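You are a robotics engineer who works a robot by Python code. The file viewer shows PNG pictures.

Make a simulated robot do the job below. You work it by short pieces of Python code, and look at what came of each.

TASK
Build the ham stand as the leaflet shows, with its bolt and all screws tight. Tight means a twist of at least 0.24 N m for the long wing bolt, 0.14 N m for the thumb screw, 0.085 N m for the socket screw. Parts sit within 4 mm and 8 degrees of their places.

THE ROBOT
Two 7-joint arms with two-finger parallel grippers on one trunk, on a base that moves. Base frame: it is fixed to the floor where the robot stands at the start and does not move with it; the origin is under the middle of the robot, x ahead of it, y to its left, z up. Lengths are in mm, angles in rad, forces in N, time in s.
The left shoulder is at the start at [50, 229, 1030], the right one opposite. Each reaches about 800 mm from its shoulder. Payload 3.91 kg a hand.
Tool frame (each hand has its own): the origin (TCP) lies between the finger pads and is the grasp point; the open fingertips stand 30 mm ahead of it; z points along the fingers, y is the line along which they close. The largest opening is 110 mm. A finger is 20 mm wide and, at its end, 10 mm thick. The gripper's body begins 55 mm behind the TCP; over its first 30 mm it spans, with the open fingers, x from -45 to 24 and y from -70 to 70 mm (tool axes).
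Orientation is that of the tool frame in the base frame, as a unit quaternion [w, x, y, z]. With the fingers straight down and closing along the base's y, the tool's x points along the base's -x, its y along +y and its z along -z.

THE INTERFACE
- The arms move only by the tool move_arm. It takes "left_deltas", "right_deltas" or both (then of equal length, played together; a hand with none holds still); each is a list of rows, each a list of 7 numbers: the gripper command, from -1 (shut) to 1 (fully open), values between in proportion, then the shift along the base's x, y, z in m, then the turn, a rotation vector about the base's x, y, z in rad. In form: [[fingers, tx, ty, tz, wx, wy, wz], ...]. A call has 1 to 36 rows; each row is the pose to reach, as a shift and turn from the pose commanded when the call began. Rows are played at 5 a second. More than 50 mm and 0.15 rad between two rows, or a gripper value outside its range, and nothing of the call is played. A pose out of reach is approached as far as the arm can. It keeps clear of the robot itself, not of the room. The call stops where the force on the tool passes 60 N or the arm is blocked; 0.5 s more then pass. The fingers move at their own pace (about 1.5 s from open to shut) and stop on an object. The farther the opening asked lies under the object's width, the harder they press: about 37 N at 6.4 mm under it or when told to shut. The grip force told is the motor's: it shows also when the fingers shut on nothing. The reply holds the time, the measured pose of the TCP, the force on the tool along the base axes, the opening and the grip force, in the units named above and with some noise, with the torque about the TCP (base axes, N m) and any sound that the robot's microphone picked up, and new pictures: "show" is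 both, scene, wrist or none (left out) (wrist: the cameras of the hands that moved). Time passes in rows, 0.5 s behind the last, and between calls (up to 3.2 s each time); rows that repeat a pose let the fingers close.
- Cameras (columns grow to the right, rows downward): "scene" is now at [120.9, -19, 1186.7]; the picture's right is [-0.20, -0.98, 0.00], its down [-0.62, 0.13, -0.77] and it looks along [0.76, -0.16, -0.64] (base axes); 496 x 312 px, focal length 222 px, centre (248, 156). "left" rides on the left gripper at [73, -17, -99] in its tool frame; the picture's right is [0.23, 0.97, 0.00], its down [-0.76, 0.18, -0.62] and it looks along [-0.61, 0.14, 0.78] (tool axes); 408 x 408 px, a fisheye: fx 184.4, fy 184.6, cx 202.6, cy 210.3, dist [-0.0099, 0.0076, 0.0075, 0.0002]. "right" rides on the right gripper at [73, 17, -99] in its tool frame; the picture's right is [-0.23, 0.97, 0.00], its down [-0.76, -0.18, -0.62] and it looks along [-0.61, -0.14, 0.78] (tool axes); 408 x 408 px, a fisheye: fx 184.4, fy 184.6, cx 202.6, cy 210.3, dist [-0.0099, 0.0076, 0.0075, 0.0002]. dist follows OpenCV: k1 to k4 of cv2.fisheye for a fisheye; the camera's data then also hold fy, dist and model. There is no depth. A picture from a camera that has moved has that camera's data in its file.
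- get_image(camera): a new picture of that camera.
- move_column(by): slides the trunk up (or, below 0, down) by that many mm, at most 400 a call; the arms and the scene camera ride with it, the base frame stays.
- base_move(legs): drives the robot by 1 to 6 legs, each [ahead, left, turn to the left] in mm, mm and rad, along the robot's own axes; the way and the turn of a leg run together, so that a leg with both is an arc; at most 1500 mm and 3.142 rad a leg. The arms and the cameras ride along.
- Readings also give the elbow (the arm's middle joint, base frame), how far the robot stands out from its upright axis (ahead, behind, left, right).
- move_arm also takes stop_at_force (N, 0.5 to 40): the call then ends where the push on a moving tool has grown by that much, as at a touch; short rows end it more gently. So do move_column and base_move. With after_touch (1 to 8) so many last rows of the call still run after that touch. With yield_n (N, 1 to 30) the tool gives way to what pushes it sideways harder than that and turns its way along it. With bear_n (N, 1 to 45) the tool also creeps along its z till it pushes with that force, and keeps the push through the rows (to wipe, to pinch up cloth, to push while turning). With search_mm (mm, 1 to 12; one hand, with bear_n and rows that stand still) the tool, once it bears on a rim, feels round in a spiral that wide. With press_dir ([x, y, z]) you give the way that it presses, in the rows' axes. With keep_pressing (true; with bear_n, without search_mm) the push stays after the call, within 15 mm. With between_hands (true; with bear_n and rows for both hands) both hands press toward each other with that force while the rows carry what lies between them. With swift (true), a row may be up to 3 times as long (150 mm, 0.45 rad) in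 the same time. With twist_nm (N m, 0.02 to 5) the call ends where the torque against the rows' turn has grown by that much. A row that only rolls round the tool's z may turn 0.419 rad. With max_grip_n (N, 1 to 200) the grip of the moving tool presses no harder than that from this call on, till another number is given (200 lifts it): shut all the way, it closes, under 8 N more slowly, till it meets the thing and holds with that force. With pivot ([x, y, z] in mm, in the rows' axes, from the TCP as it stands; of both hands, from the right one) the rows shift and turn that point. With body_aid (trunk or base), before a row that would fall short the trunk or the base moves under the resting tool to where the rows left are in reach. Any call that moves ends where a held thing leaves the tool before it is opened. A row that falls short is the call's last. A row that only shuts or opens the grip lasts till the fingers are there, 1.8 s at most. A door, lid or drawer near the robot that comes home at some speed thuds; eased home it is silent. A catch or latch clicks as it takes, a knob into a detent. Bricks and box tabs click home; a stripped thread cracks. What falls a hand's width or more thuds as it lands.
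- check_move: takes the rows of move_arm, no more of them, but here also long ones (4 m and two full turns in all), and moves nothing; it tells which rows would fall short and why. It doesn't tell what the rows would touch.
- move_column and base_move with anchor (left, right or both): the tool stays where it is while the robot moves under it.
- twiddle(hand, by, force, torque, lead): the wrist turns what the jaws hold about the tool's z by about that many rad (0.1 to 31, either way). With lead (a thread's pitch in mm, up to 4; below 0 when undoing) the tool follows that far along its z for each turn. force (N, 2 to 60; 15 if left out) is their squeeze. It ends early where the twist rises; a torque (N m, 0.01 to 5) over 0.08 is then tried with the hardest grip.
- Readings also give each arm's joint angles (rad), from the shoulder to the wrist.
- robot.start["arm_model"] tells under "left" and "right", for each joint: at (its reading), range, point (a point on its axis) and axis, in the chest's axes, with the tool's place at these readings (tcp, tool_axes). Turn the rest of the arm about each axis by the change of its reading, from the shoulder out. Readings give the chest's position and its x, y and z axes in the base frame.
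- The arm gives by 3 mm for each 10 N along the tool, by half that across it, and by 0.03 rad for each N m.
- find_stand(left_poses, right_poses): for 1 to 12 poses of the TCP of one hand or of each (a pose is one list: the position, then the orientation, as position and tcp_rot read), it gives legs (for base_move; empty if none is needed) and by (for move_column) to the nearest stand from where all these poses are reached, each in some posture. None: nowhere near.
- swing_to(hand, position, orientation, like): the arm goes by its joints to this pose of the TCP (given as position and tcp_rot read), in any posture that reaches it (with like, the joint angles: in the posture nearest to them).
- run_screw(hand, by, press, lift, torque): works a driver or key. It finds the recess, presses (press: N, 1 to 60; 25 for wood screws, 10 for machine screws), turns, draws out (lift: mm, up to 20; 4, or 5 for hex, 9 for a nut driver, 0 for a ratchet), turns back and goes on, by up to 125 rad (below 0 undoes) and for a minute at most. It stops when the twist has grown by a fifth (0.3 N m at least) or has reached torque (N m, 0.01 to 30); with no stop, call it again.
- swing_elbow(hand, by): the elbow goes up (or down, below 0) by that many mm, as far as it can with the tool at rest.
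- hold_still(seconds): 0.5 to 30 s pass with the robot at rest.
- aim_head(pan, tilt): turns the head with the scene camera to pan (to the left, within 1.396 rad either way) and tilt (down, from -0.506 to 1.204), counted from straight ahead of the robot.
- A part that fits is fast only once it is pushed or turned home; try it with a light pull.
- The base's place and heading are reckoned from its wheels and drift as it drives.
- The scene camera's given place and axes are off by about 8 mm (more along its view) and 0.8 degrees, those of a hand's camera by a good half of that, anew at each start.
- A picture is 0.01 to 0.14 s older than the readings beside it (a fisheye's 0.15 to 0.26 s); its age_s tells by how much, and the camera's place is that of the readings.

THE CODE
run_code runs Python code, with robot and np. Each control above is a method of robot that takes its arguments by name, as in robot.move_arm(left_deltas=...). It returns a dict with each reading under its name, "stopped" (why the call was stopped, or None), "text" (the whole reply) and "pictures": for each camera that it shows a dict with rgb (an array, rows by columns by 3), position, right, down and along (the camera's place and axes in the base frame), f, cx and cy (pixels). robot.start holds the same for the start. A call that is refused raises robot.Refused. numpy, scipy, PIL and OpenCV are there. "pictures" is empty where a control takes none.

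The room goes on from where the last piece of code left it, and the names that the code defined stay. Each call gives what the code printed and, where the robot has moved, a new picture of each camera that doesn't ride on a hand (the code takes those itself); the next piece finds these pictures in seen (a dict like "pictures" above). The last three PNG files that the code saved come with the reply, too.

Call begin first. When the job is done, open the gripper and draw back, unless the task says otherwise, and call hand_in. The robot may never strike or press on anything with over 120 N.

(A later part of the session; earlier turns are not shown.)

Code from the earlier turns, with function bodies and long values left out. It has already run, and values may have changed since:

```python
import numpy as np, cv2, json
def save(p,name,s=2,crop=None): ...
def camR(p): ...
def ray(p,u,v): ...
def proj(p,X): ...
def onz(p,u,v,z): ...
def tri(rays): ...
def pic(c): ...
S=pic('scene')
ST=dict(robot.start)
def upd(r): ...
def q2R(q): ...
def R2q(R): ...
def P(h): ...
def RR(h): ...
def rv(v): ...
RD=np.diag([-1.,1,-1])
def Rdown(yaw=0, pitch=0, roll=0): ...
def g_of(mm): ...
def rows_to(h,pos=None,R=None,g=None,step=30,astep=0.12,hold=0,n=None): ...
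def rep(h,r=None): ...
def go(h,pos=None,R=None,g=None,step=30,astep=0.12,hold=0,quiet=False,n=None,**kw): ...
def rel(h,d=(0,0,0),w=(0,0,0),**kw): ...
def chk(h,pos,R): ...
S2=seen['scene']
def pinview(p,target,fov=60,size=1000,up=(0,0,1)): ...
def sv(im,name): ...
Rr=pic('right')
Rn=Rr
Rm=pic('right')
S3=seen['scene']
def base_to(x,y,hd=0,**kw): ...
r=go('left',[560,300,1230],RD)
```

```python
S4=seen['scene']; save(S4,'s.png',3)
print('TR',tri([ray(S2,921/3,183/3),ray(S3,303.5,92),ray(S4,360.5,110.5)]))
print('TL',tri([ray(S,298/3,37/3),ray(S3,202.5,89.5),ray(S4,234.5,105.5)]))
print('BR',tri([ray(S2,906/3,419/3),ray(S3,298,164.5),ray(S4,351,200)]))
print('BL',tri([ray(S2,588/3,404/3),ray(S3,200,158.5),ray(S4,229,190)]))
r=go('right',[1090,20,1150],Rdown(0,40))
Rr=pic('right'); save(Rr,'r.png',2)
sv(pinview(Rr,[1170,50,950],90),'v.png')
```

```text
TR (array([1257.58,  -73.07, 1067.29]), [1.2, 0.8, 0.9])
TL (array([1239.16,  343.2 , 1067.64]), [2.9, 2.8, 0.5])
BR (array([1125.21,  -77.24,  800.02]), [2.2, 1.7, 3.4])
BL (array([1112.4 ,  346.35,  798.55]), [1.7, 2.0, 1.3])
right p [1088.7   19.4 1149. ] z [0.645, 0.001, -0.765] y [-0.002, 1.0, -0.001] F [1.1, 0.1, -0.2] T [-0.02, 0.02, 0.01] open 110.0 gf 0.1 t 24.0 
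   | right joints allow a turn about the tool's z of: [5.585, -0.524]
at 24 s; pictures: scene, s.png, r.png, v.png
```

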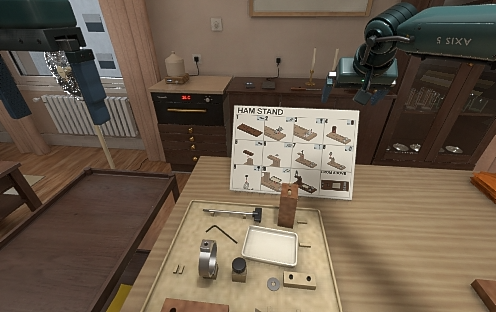

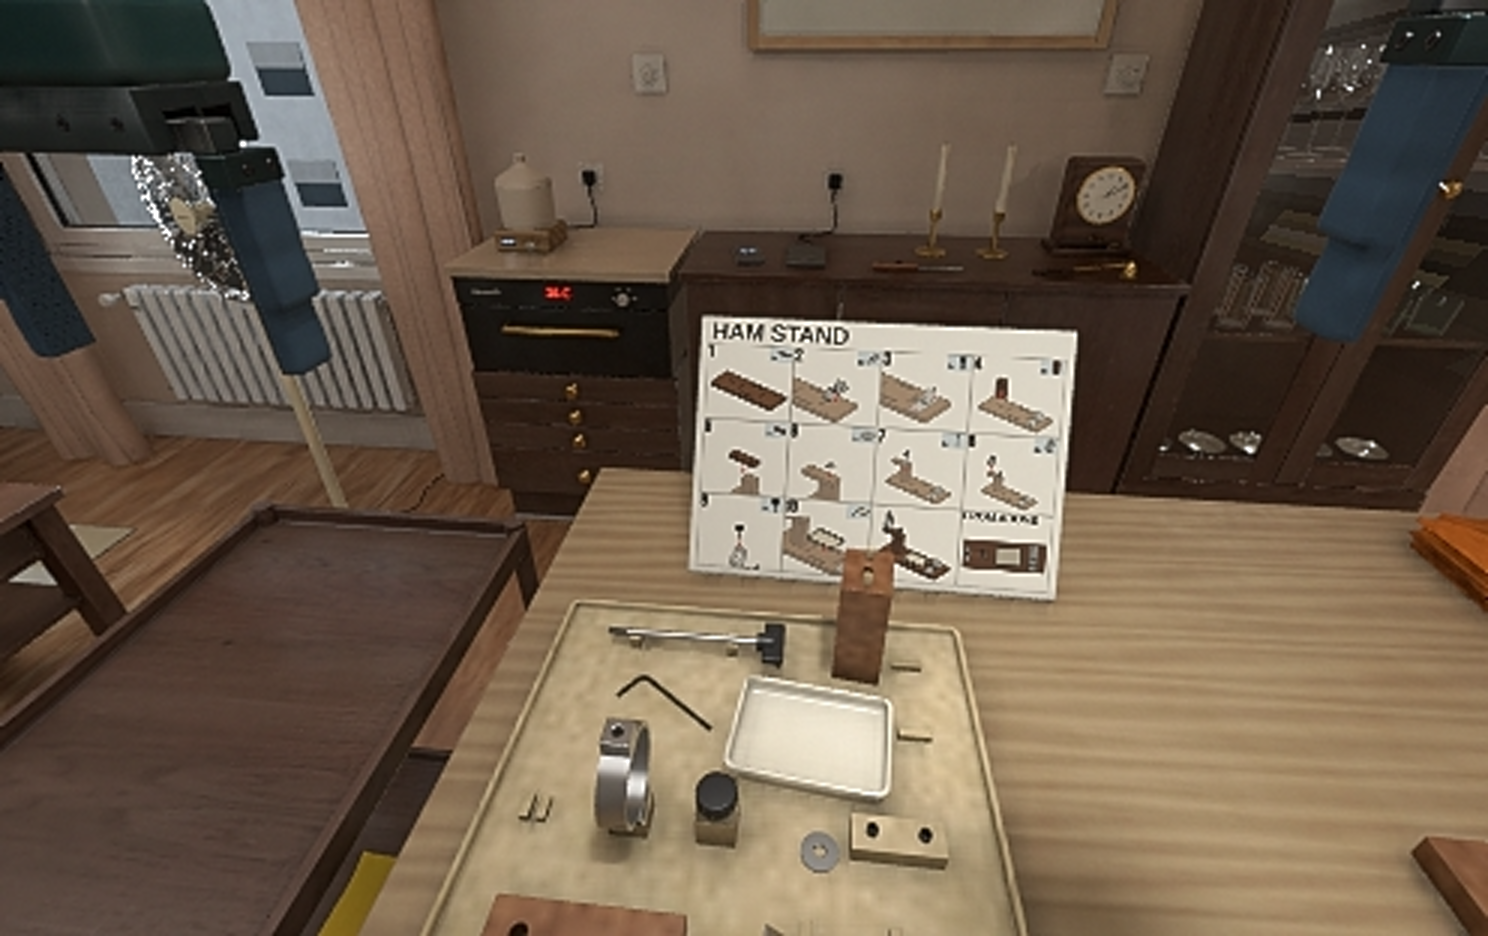

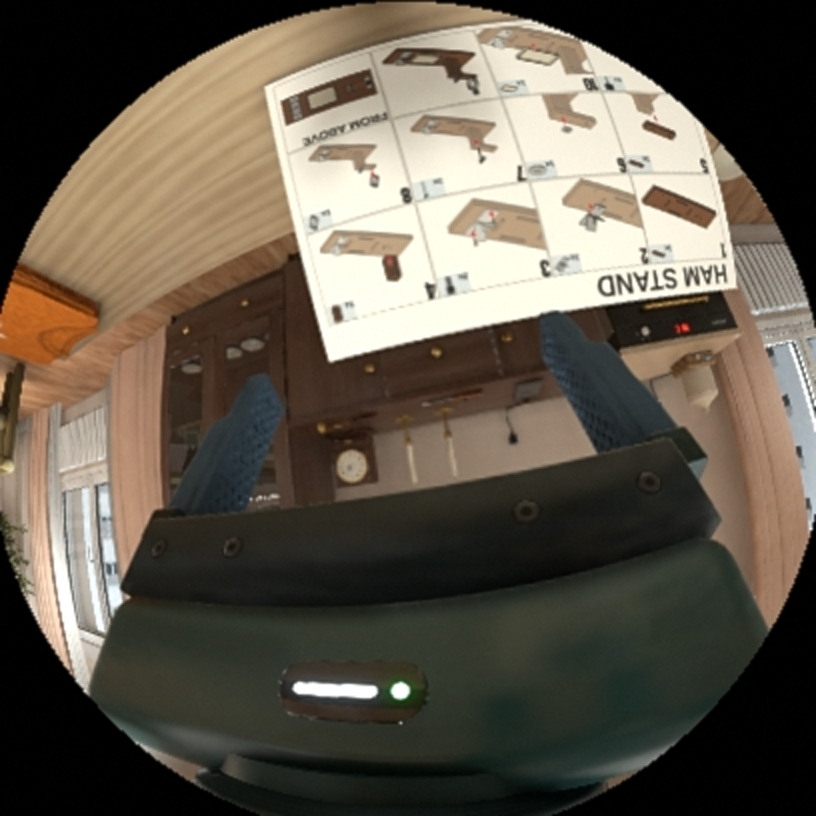

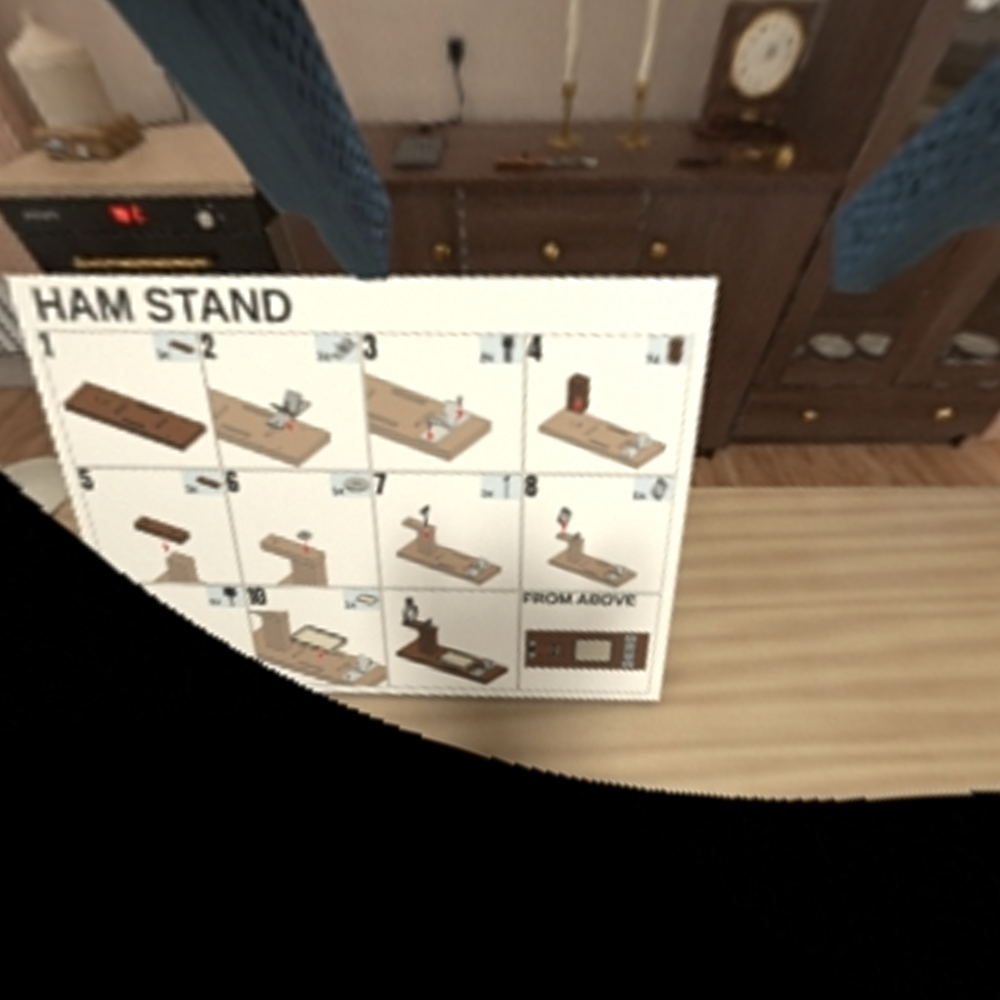

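```python
LO=np.array([1239.2,343.2,1067.6]); LU=np.array([18.4,-416.3,0]); LU/=np.linalg.norm(LU); LV=np.array([1112.4,346.35,798.55])-LO; LV/=np.linalg.norm(LV)
def planeview(p,O,U,Vv,u0,u1,v0,v1,s):
    u,v=np.meshgrid(np.arange(u0,u1,1/s),np.arange(v0,v1,1/s))
    X=O+u[...,None]*U+v[...,None]*Vv
    m=proj(p,X).astype(np.float32)
    return cv2.remap(p['rgb'],m[...,0],m[...,1],cv2.INTER_LANCZOS4)
def avgpic(c,n=4):
    ps=[pic(c) for i in range(n)]
    p=dict(ps[-1]); p['rgb']=np.clip(np.mean([q['rgb'] for q in ps],0)+.5,0,255).astype(np.uint8); return p
def sharp(im,s=3,a=0.8):
    b=cv2.GaussianBlur(im,(0,0),s); return cv2.addWeighted(im,1+a,b,-a,0)
r=go('right',[1155,10,1040],Rdown(0,55),hold=1)
A1=avgpic('right'); sv(sharp(planeview(A1,LO,LU,LV,190,430,20,300,4.5),4),'a1.png')
r=go('right',[1140,10,985],Rdown(0,50),hold=1)
A2=avgpic('right'); sv(sharp(planeview(A2,LO,LU,LV,190,430,110,310,5.5),4),'a2.png')
r=go('right',[1150,10,1045],Rdown(0,55),hold=1)
chk('right',[1150,200,1045],Rdown(15,55))
```

```text
right p [1157.4   12.9 1037.7] z [0.817, 0.002, -0.577] y [-0.001, 1.0, 0.002] F [0.8, -0.9, -0.8] T [0.0, -0.03, 0.01] open 110.0 gf 0.0 t 25.7 
   | right joints allow a turn about the tool's z of: [5.411, -0.873]
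right p [1139.6    8.   984.6] z [0.767, -0.001, -0.642] y [-0.001, 1.0, -0.003] F [0.2, 0.5, -0.6] T [0.02, -0.02, 0.0] open 110.0 gf 0.0 t 26.7 
   | right joints allow a turn about the tool's z of: [5.411, -0.873]
right p [1150.2    8.2 1046.8] z [0.817, 0.003, -0.577] y [-0.003, 1.0, 0.001] F [-0.1, 0.1, -0.4] T [-0.02, 0.02, -0.02] open 110.0 gf 0.0 t 27.8 
   | right joints allow a turn about the tool's z of: [5.585, -0.873]
every row is in reach
at 28 s; pictures: scene, a1.png, a2.png
```

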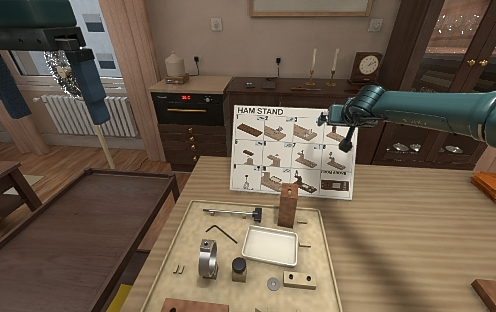

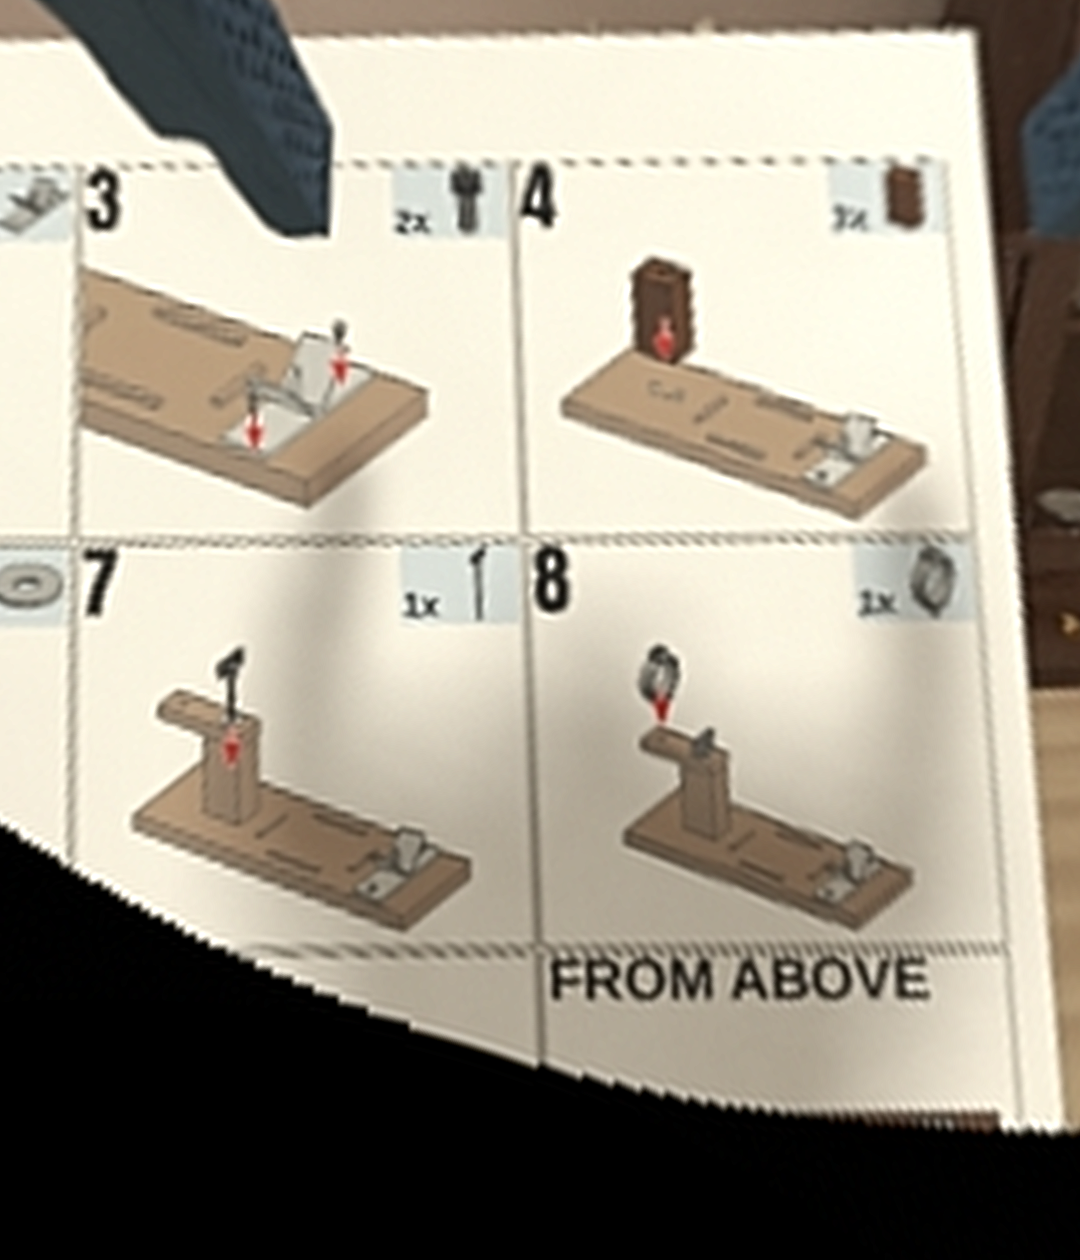

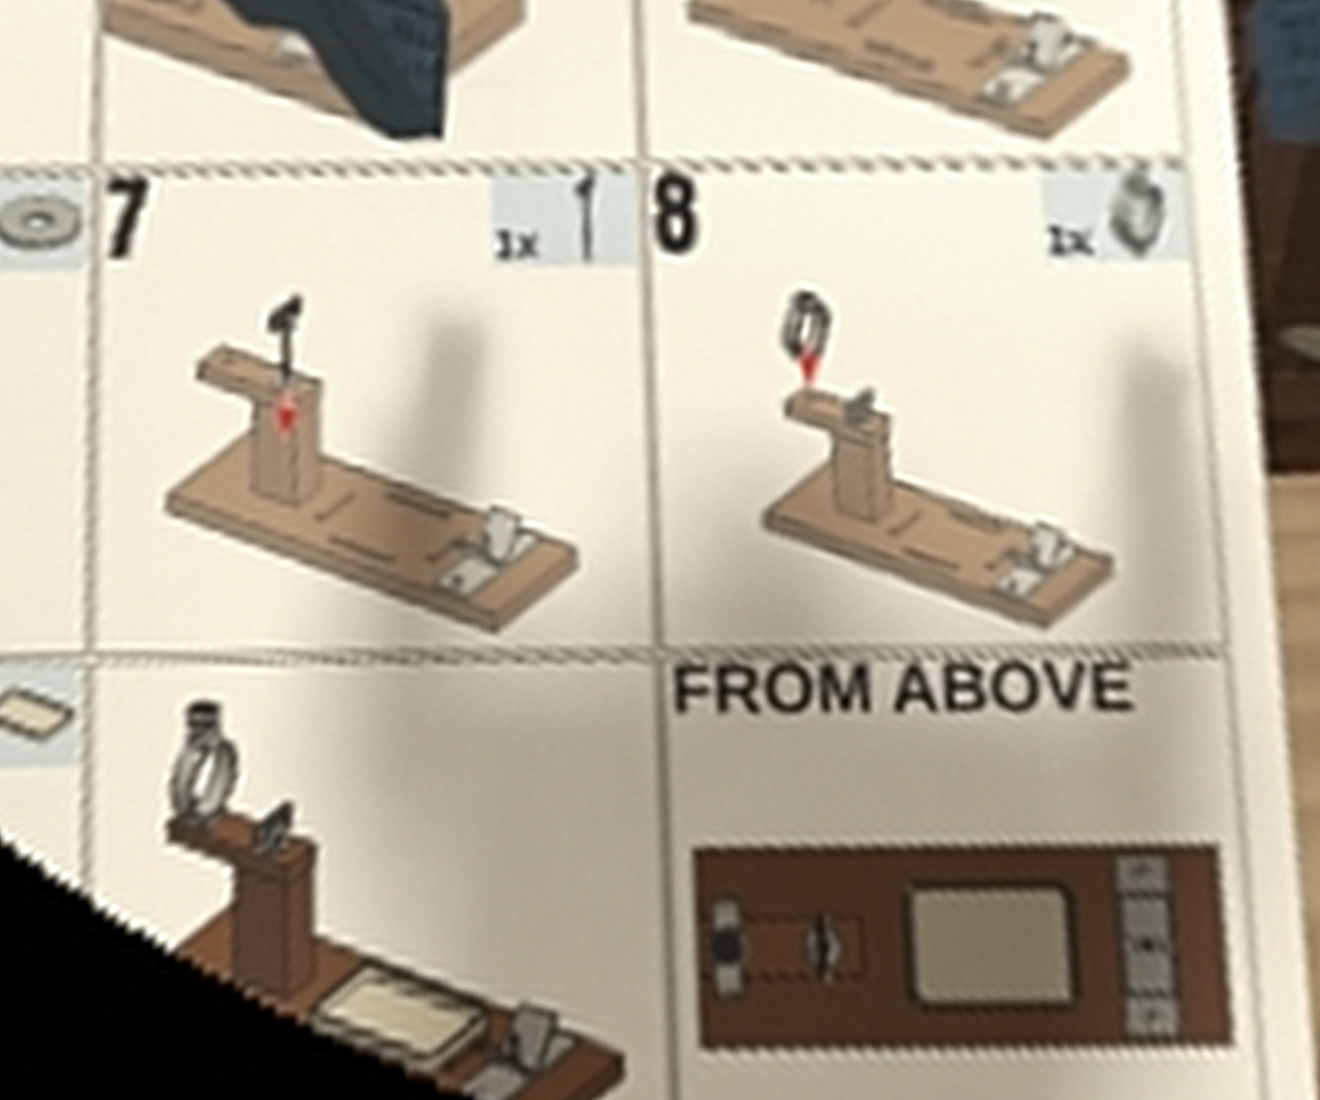

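```python
r=go('right',[1148,215,1045],Rdown(15,55),hold=1)
A3=avgpic('right'); sv(sharp(planeview(A3,LO,LU,LV,-10,240,40,260,5),4),'a1.png')
r=go('right',[1105,240,1020],Rdown(15,30),hold=1)
A4=avgpic('right'); sv(sharp(planeview(A4,LO,LU,LV,-10,330,130,330,4.5),4),'a2.png')
r=go('right',[1050,200,1100],Rdown(0,20),hold=1)
```

```text
right p [1146.1  213.8 1045.9] z [0.793, 0.211, -0.572] y [-0.257, 0.966, -0.0] F [0.1, -0.5, 0.0] T [0.01, 0.01, 0.01] open 110.0 gf 0.1 t 29.8 
   | right joints allow a turn about the tool's z of: [5.585, -0.349]
right p [1139.3  219.  1041.4] z [0.752, 0.201, -0.627] y [-0.256, 0.967, 0.003] F [0.1, -0.1, -0.4] T [-0.02, -0.01, 0.01] open 110.0 gf 0.0 t 30.4 
   | right hand out of reach, approached as far as the arm can: row 1 (row 1: the arm is stretched; short by 5.0 mm and 0.035 rad)
   | right joints allow a turn about the tool's z of: [5.76, -0.175]
right p [1087.1  209.9 1075.3] z [0.543, 0.073, -0.837] y [-0.109, 0.994, 0.016] F [0.7, 0.4, 0.0] T [0.03, 0.04, 0.0] open 110.0 gf 0.0 t 31.6 
   | right hand out of reach, approached as far as the arm can: row 4 (row 4: the arm is stretched; short by 8.0 mm and 0.052 rad)
   | right joints allow a turn about the tool's z of: [5.76, -0.349]
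at 32 s; pictures: scene, a1.png, a2.png
```

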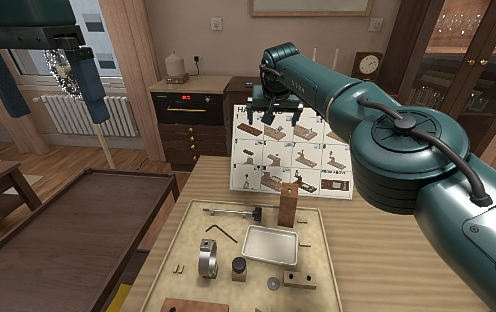

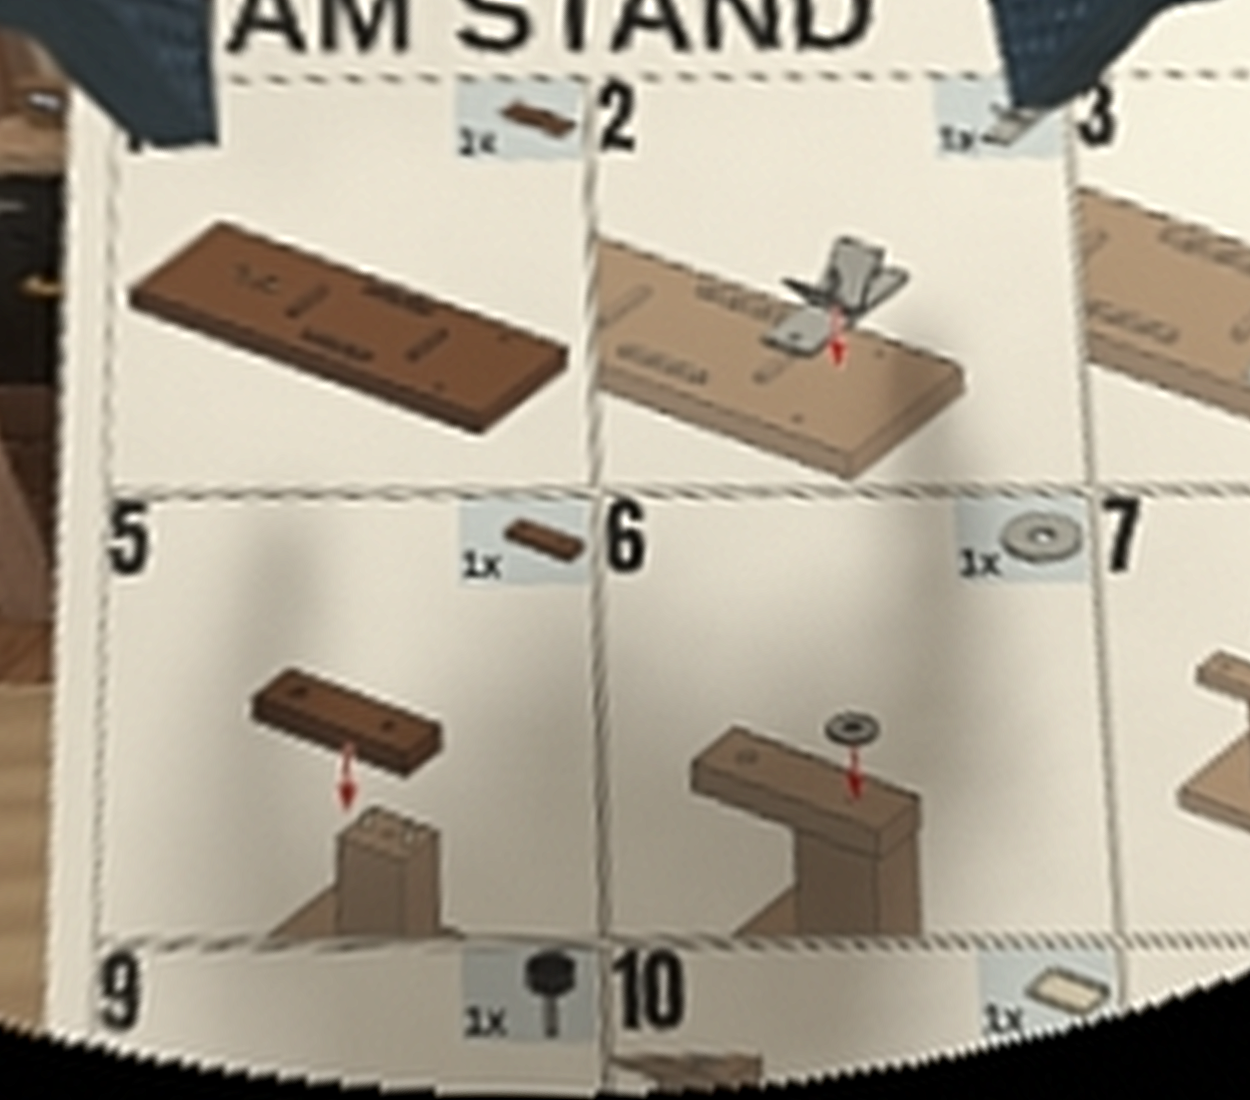

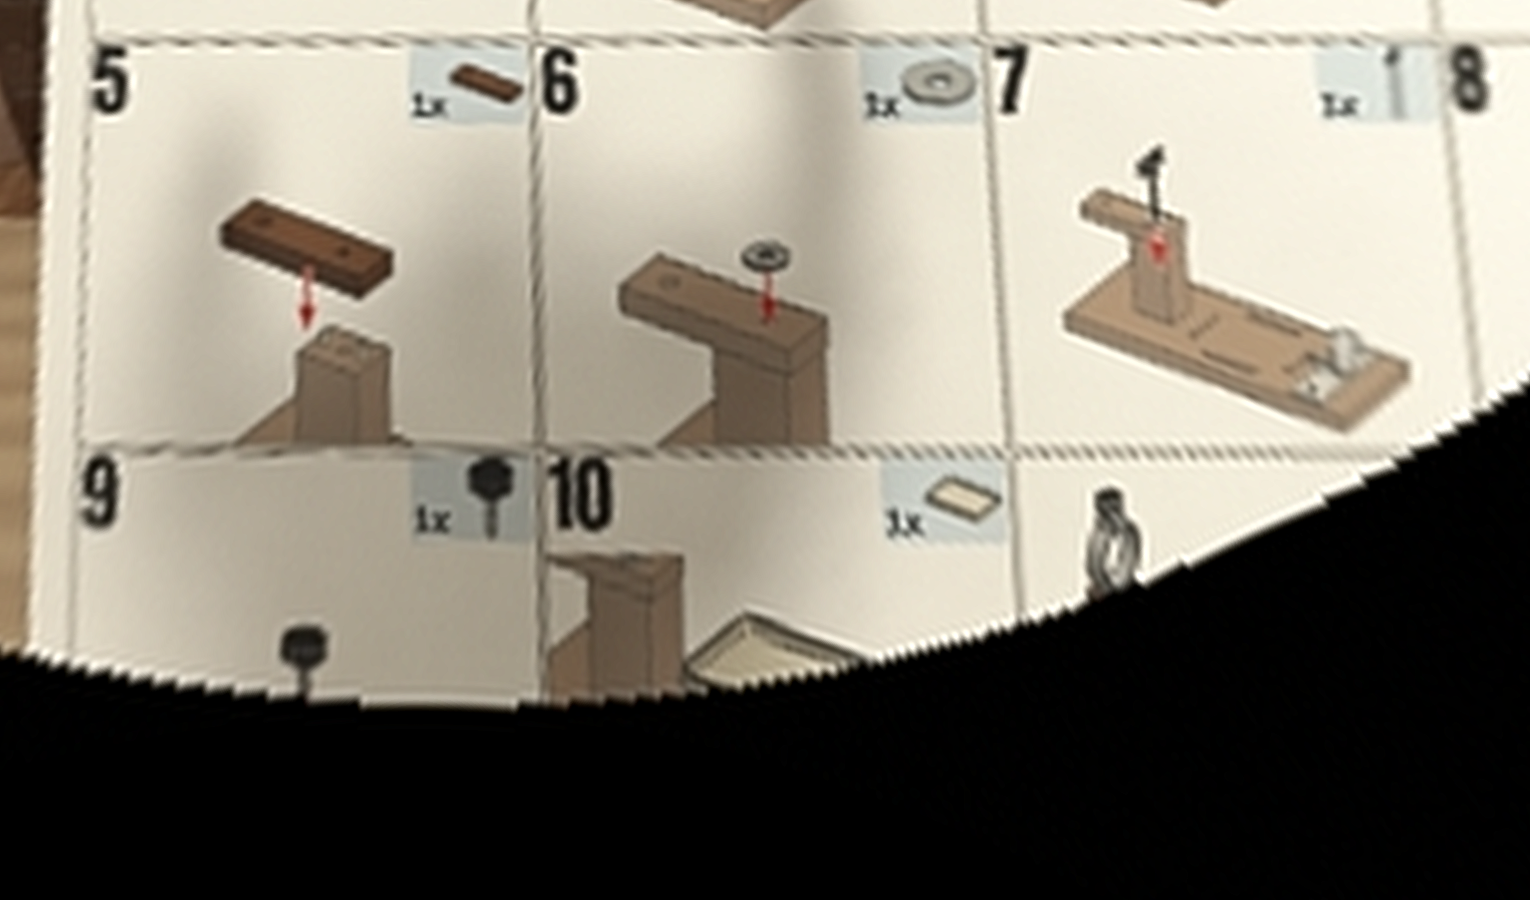

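```python
def topview(p,x0,x1,y0,y1,z,s):
    # picture up = +x, picture left = +y
    return planeview(p,np.array([x1,y1,z],float),np.array([0,-1.,0]),np.array([-1.,0,0]),0,y1-y0,0,x1-x0,s)
def grid(im,x0,x1,y0,y1,s,st=20):
    im=im.copy()
    for x in range(int(np.ceil(x0/st))*st,int(x1)+1,st):
        v=int(round((x1-x)*s)); cv2.line(im,(0,v),(10,v),(255,255,0),1); cv2.putText(im,str(x),(12,v+4),0,0.4,(255,255,0),1)
    for y in range(int(np.ceil(y0/st))*st,int(y1)+1,st):
        u=int(round((y1-y)*s)); cv2.line(im,(u,0),(u,10),(255,255,0),1); cv2.putText(im,str(y),(u-12,22),0,0.4,(255,255,0),1)
    return im
def tv(p,x0,x1,y0,y1,z,s,name,st=20): sv(grid(sharp(topview(p,x0,x1,y0,y1,z,s),s*0.8,0.5),x0,x1,y0,y1,s,st),name)
r=go('right',[1000,200,1050],Rdown(0,10),hold=1)
B0=avgpic('right'); sv(sharp(planeview(B0,LO,LU,LV,-10,330,130,330,4),4),'a2.png')
r=go('right',[960,230,1010],Rdown(0,-10),hold=1)
B1=avgpic('right'); tv(B1,740,1080,0,440,803,3,'b1.png')
r=go('right',[820,230,980],Rdown(0,-10),hold=1)
B2=avgpic('right'); tv(B2,620,940,0,440,803,3,'b2.png')
```

```text
right p [ 999.8  199.8 1049.1] z [0.171, -0.002, -0.985] y [0.002, 1.0, -0.002] F [-0.6, -0.2, 0.4] T [0.04, -0.01, 0.05] open 110.0 gf 0.0 t 32.9 
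   | right joints allow a turn about the tool's z of: [5.411, -0.524]
right p [ 980.2  213.6 1030.6] z [0.016, 0.0, -1.0] y [0.0, 1.0, 0.0] F [-0.2, 0.2, -1.4] T [-0.02, 0.0, 0.01] open 110.0 gf 0.0 t 33.7 
   | right hand out of reach, approached as far as the arm can: row 2 (row 2: joint 2 at its end (1 is at the shoulder); short by 13.0 mm and 0.07 rad)
   | right joints allow a turn about the tool's z of: [5.585, -0.349]
right p [821.3 228.3 979.4] z [-0.175, 0.0, -0.985] y [0.0, 1.0, 0.0] F [0.0, -0.1, 0.3] T [0.02, -0.01, 0.0] open 110.0 gf 0.0 t 35.9 
   | right joints allow a turn about the tool's z of: [5.411, -1.047]
at 36 s; pictures: scene, a2.png, b1.png, b2.png
```

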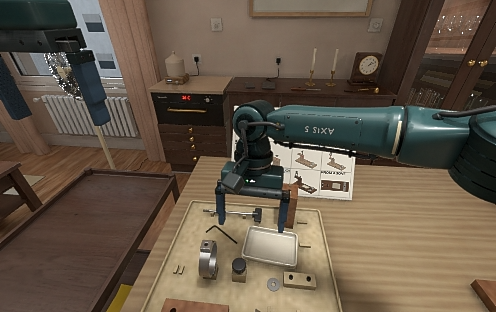

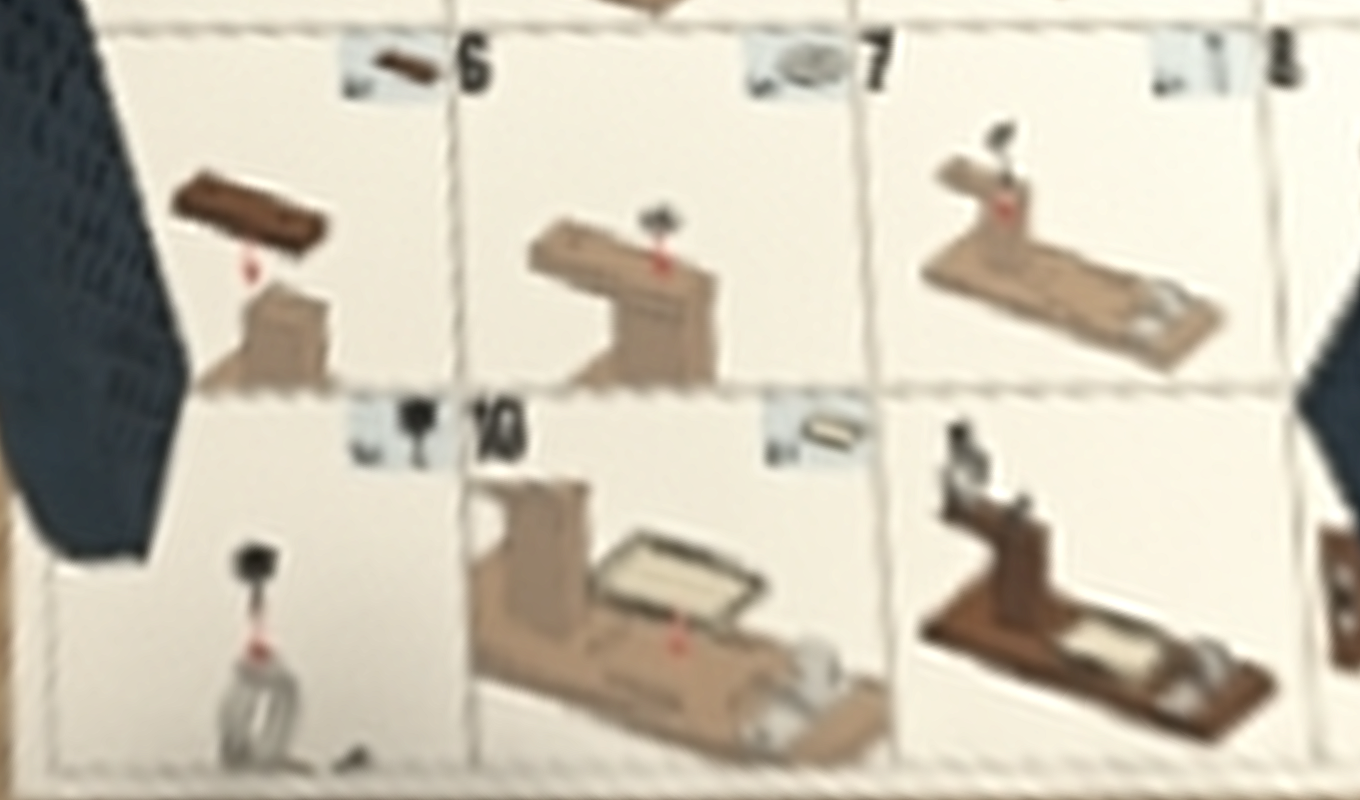

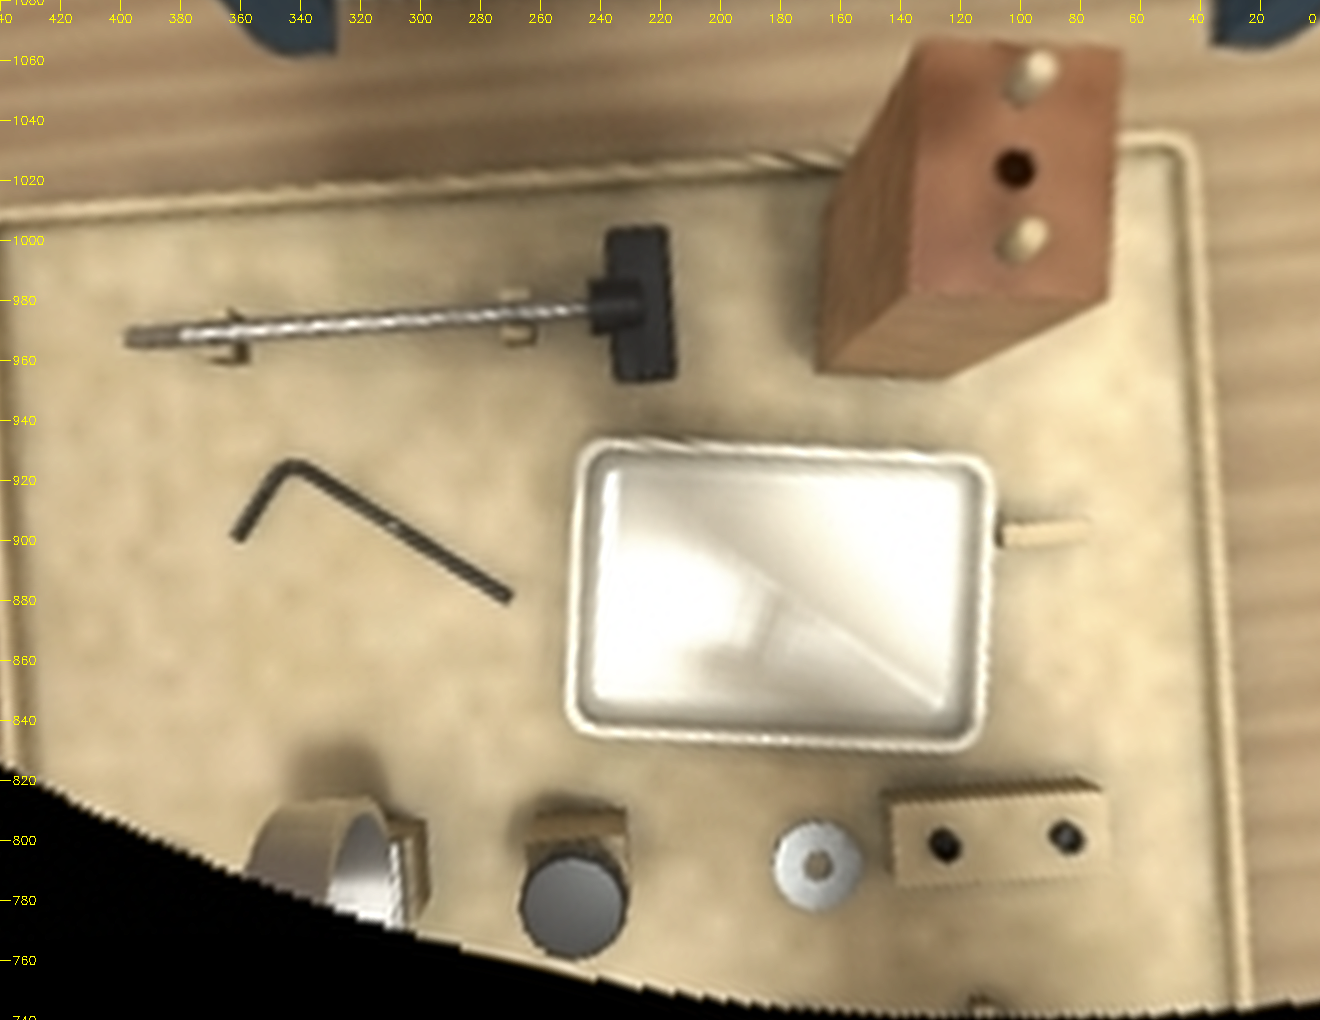

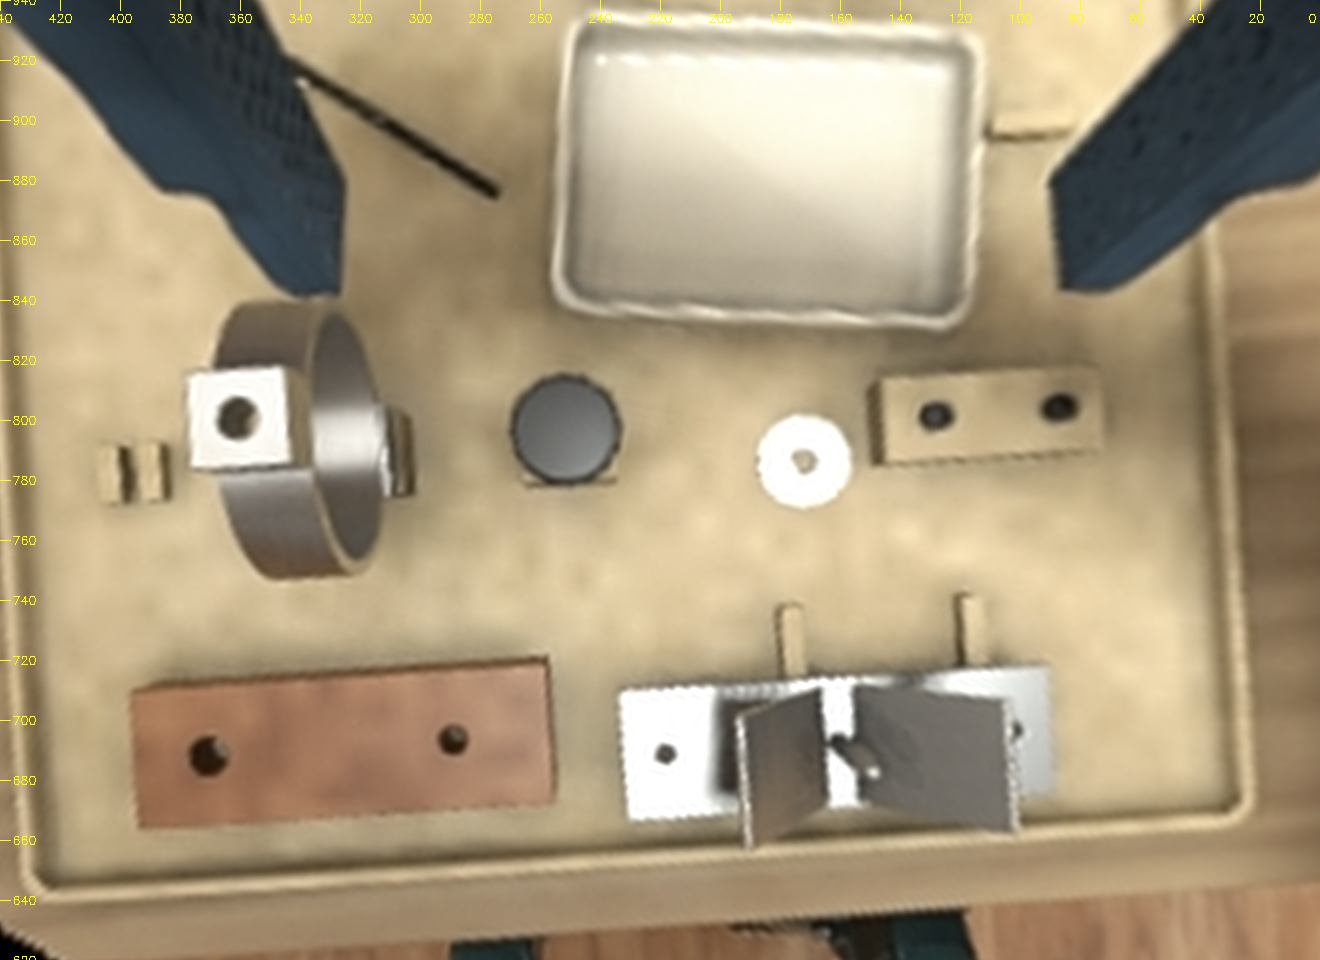

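```python
for i in range(4):
    r=robot.get_image(camera='right'); p=r['pictures']['right']; print(p['position'],p['along'].tolist(),p['right'].tolist(),p['age_s'],r['taken'])
print(r['text'])
for i in range(5):
    r=upd(robot.hold_still(seconds=0.5)); p=pic('right'); print(r['right_position'],r['right_tcp_rot'],r['chest position'],r['robot x, y, heading'],r['right_ft_force'],r['right_wrist_torque'],p['position'],p['along'].tolist())
print(r['text'])
```

```text
[ 765.4  245.3 1090.5] [0.4605, -0.1437, -0.8759] [0.2264, 0.9732, -0.0406] 0.22 
[ 765.4  245.3 1090.5] [0.4605, -0.1437, -0.8759] [0.2264, 0.9732, -0.0406] 0.22 
[ 765.4  245.3 1090.5] [0.4605, -0.1437, -0.8759] [0.2264, 0.9732, -0.0406] 0.22 
[ 765.4  245.3 1090.5] [0.4605, -0.1437, -0.8759] [0.2264, 0.9732, -0.0406] 0.22 
taken
[820.5, 228.6, 980.8] [-0.088, 0.0, 0.996, 0.0] [383.9, 169.9, 1150.7] [385.2, 168.4, 0.004] [-0.8, -0.5, 0.3] [-0.02, 0.01, -0.01] [ 764.2  245.4 1090.6] [0.4598, -0.1438, -0.8763]
[820.5, 228.6, 980.8] [-0.088, 0.0, 0.996, 0.0] [383.9, 169.9, 1150.7] [385.2, 168.4, 0.004] [0.0, -0.4, 0.8] [0.02, -0.03, 0.0] [ 764.2  245.5 1090.6] [0.46, -0.1437, -0.8763]
[820.5, 228.6, 980.9] [-0.088, 0.0, 0.996, 0.0] [383.9, 169.9, 1150.7] [385.2, 168.4, 0.004] [0.3, 0.2, -0.1] [0.01, 0.03, -0.03] [ 764.2  245.5 1090.6] [0.4601, -0.1437, -0.8762]
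[820.5, 228.6, 980.9] [-0.088, 0.0, 0.996, 0.0] [383.9, 169.9, 1150.7] [385.2, 168.4, 0.004] [-0.4, -0.3, 0.1] [0.01, -0.02, -0.01] [ 764.2  245.4 1090.6] [0.46, -0.1437, -0.8762]
[820.5, 228.6, 980.9] [-0.088, 0.0, 0.996, 0.0] [383.9, 169.9, 1150.7] [385.2, 168.4, 0.004] [-0.6, 0.6, -0.8] [-0.01, -0.01, 0.03] [ 764.2  245.4 1090.6] [0.46, -0.1437, -0.8762]
t: 38.4
left_position: [741.7, 470.6, 1228.8]
left_tcp_rot: [0.0, -0.004, 1.0, 0.001]
left_ft_force: [0.8, -0.3, -0.2]
left_mean force: [0.08, -0.13, 0.26]
left_wrist_torque: [0.0, 0.03, -0.01]
left_opening: 110.1
left_gripper_force: 0.1
left_joint angles: [2.594, 1.011, -1.965, 1.778, -0.955, 1.944, -2.361]
left_elbow: [533.9, 652.2, 1301.2]
right_position: [820.5, 228.6, 980.9]
right_tcp_rot: [-0.088, 0.0, 0.996, 0.0]
right_ft_force: [-0.6, 0.6, -0.8]
right_mean force: [0.0, 0.03, -0.13]
right_wrist_torque: [-0.01, -0.01, 0.03]
right_opening: 110.0
right_gripper_force: 0.0
right_joint angles: [1.737, 0.03, -1.742, 1.304, -1.199, 1.513, -1.902]
right_elbow: [743.5, -48.3, 1198.7]
trunk travel left (down, up): [-369.0, 134.0]
robot x, y, heading: [385.2, 168.4, 0.004]
stands out: [518.0, 295.0, 551.0, 295.0]
chest position: [383.9, 169.9, 1150.7]
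chest axes: [[1.0, 0.0028, 0.0], [-0.0028, 1.0, 0.0], [0.0, 0.0, 1.0]]
head pan, tilt: [0.15, 0.548]
at 38 s; pictures: scene
```

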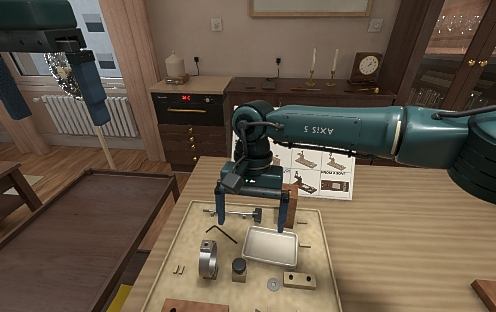

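```python
def settle(t=0.6): return upd(robot.hold_still(seconds=t))
def shot(c,t=0.6):
    if t: settle(t)
    p=pic(c); p['tcp']=P(c) if c!='scene' else None; p['cam']=c
    if c!='scene': p['Rt']=RR(c)
    return p
p1=pic('right');p2=pic('right'); print('diff between repeated pics',np.abs(p1['rgb'].astype(int)-p2['rgb']).mean())
CR=[]
poses=[([800,200,1000],(0,0,0)),([800,100,1000],(35,0,0)),([830,120,1010],(-40,0,0)),([850,60,1010],(-80,0,0)),([800,30,1000],(-80,15,15)),([820,100,1020],(-130,0,0)),([830,100,1030],(-170,5,0)),([800,50,1020],(-100,-15,0)),([800,100,1000],(-30,20,-20)),([780,150,990],(0,-20,0)),([900,100,1040],(0,25,0)),([850,120,1020],(10,0,22)),([850,50,1000],(20,10,-15)),([750,50,950],(20,0,0))]
for pos,a in poses:
    r=go('right',pos,Rdown(*a),quiet=True); CR.append(shot('right',1.0)); print(P('right'),r['stopped'], 'short' if 'out of reach' in r['text'] else '')
sv(np.vstack([np.hstack([CR[i*5+j]['rgb'] if i*5+j<len(CR) else np.zeros((408,408,3),np.uint8) for j in range(5)]) for i in range(3)]),'m.png')
```

```text
diff between repeated pics 3.544744409201589
[799.6 200.2 999.2] None 
[800.2 101.1 999.7] None 
[ 830.5  119.4 1010. ] None 
[ 849.9   60.4 1010.4] None 
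[ 801.8   29.7 1001.2] None 
[ 818.3   99.7 1018.7] None 
[ 829.6   99.3 1029.9] None 
[ 799.9   49.6 1020.3] None 
[800.1 100.4 999.2] None 
[781.3 151.8 992.1] None 
[ 896.9   98.6 1038.8] None 
[ 851.5  119.4 1019.1] None 
[849.1  50.7 999.5] None 
[750.1  49.1 951.2] None
at 79 s; pictures: scene
```

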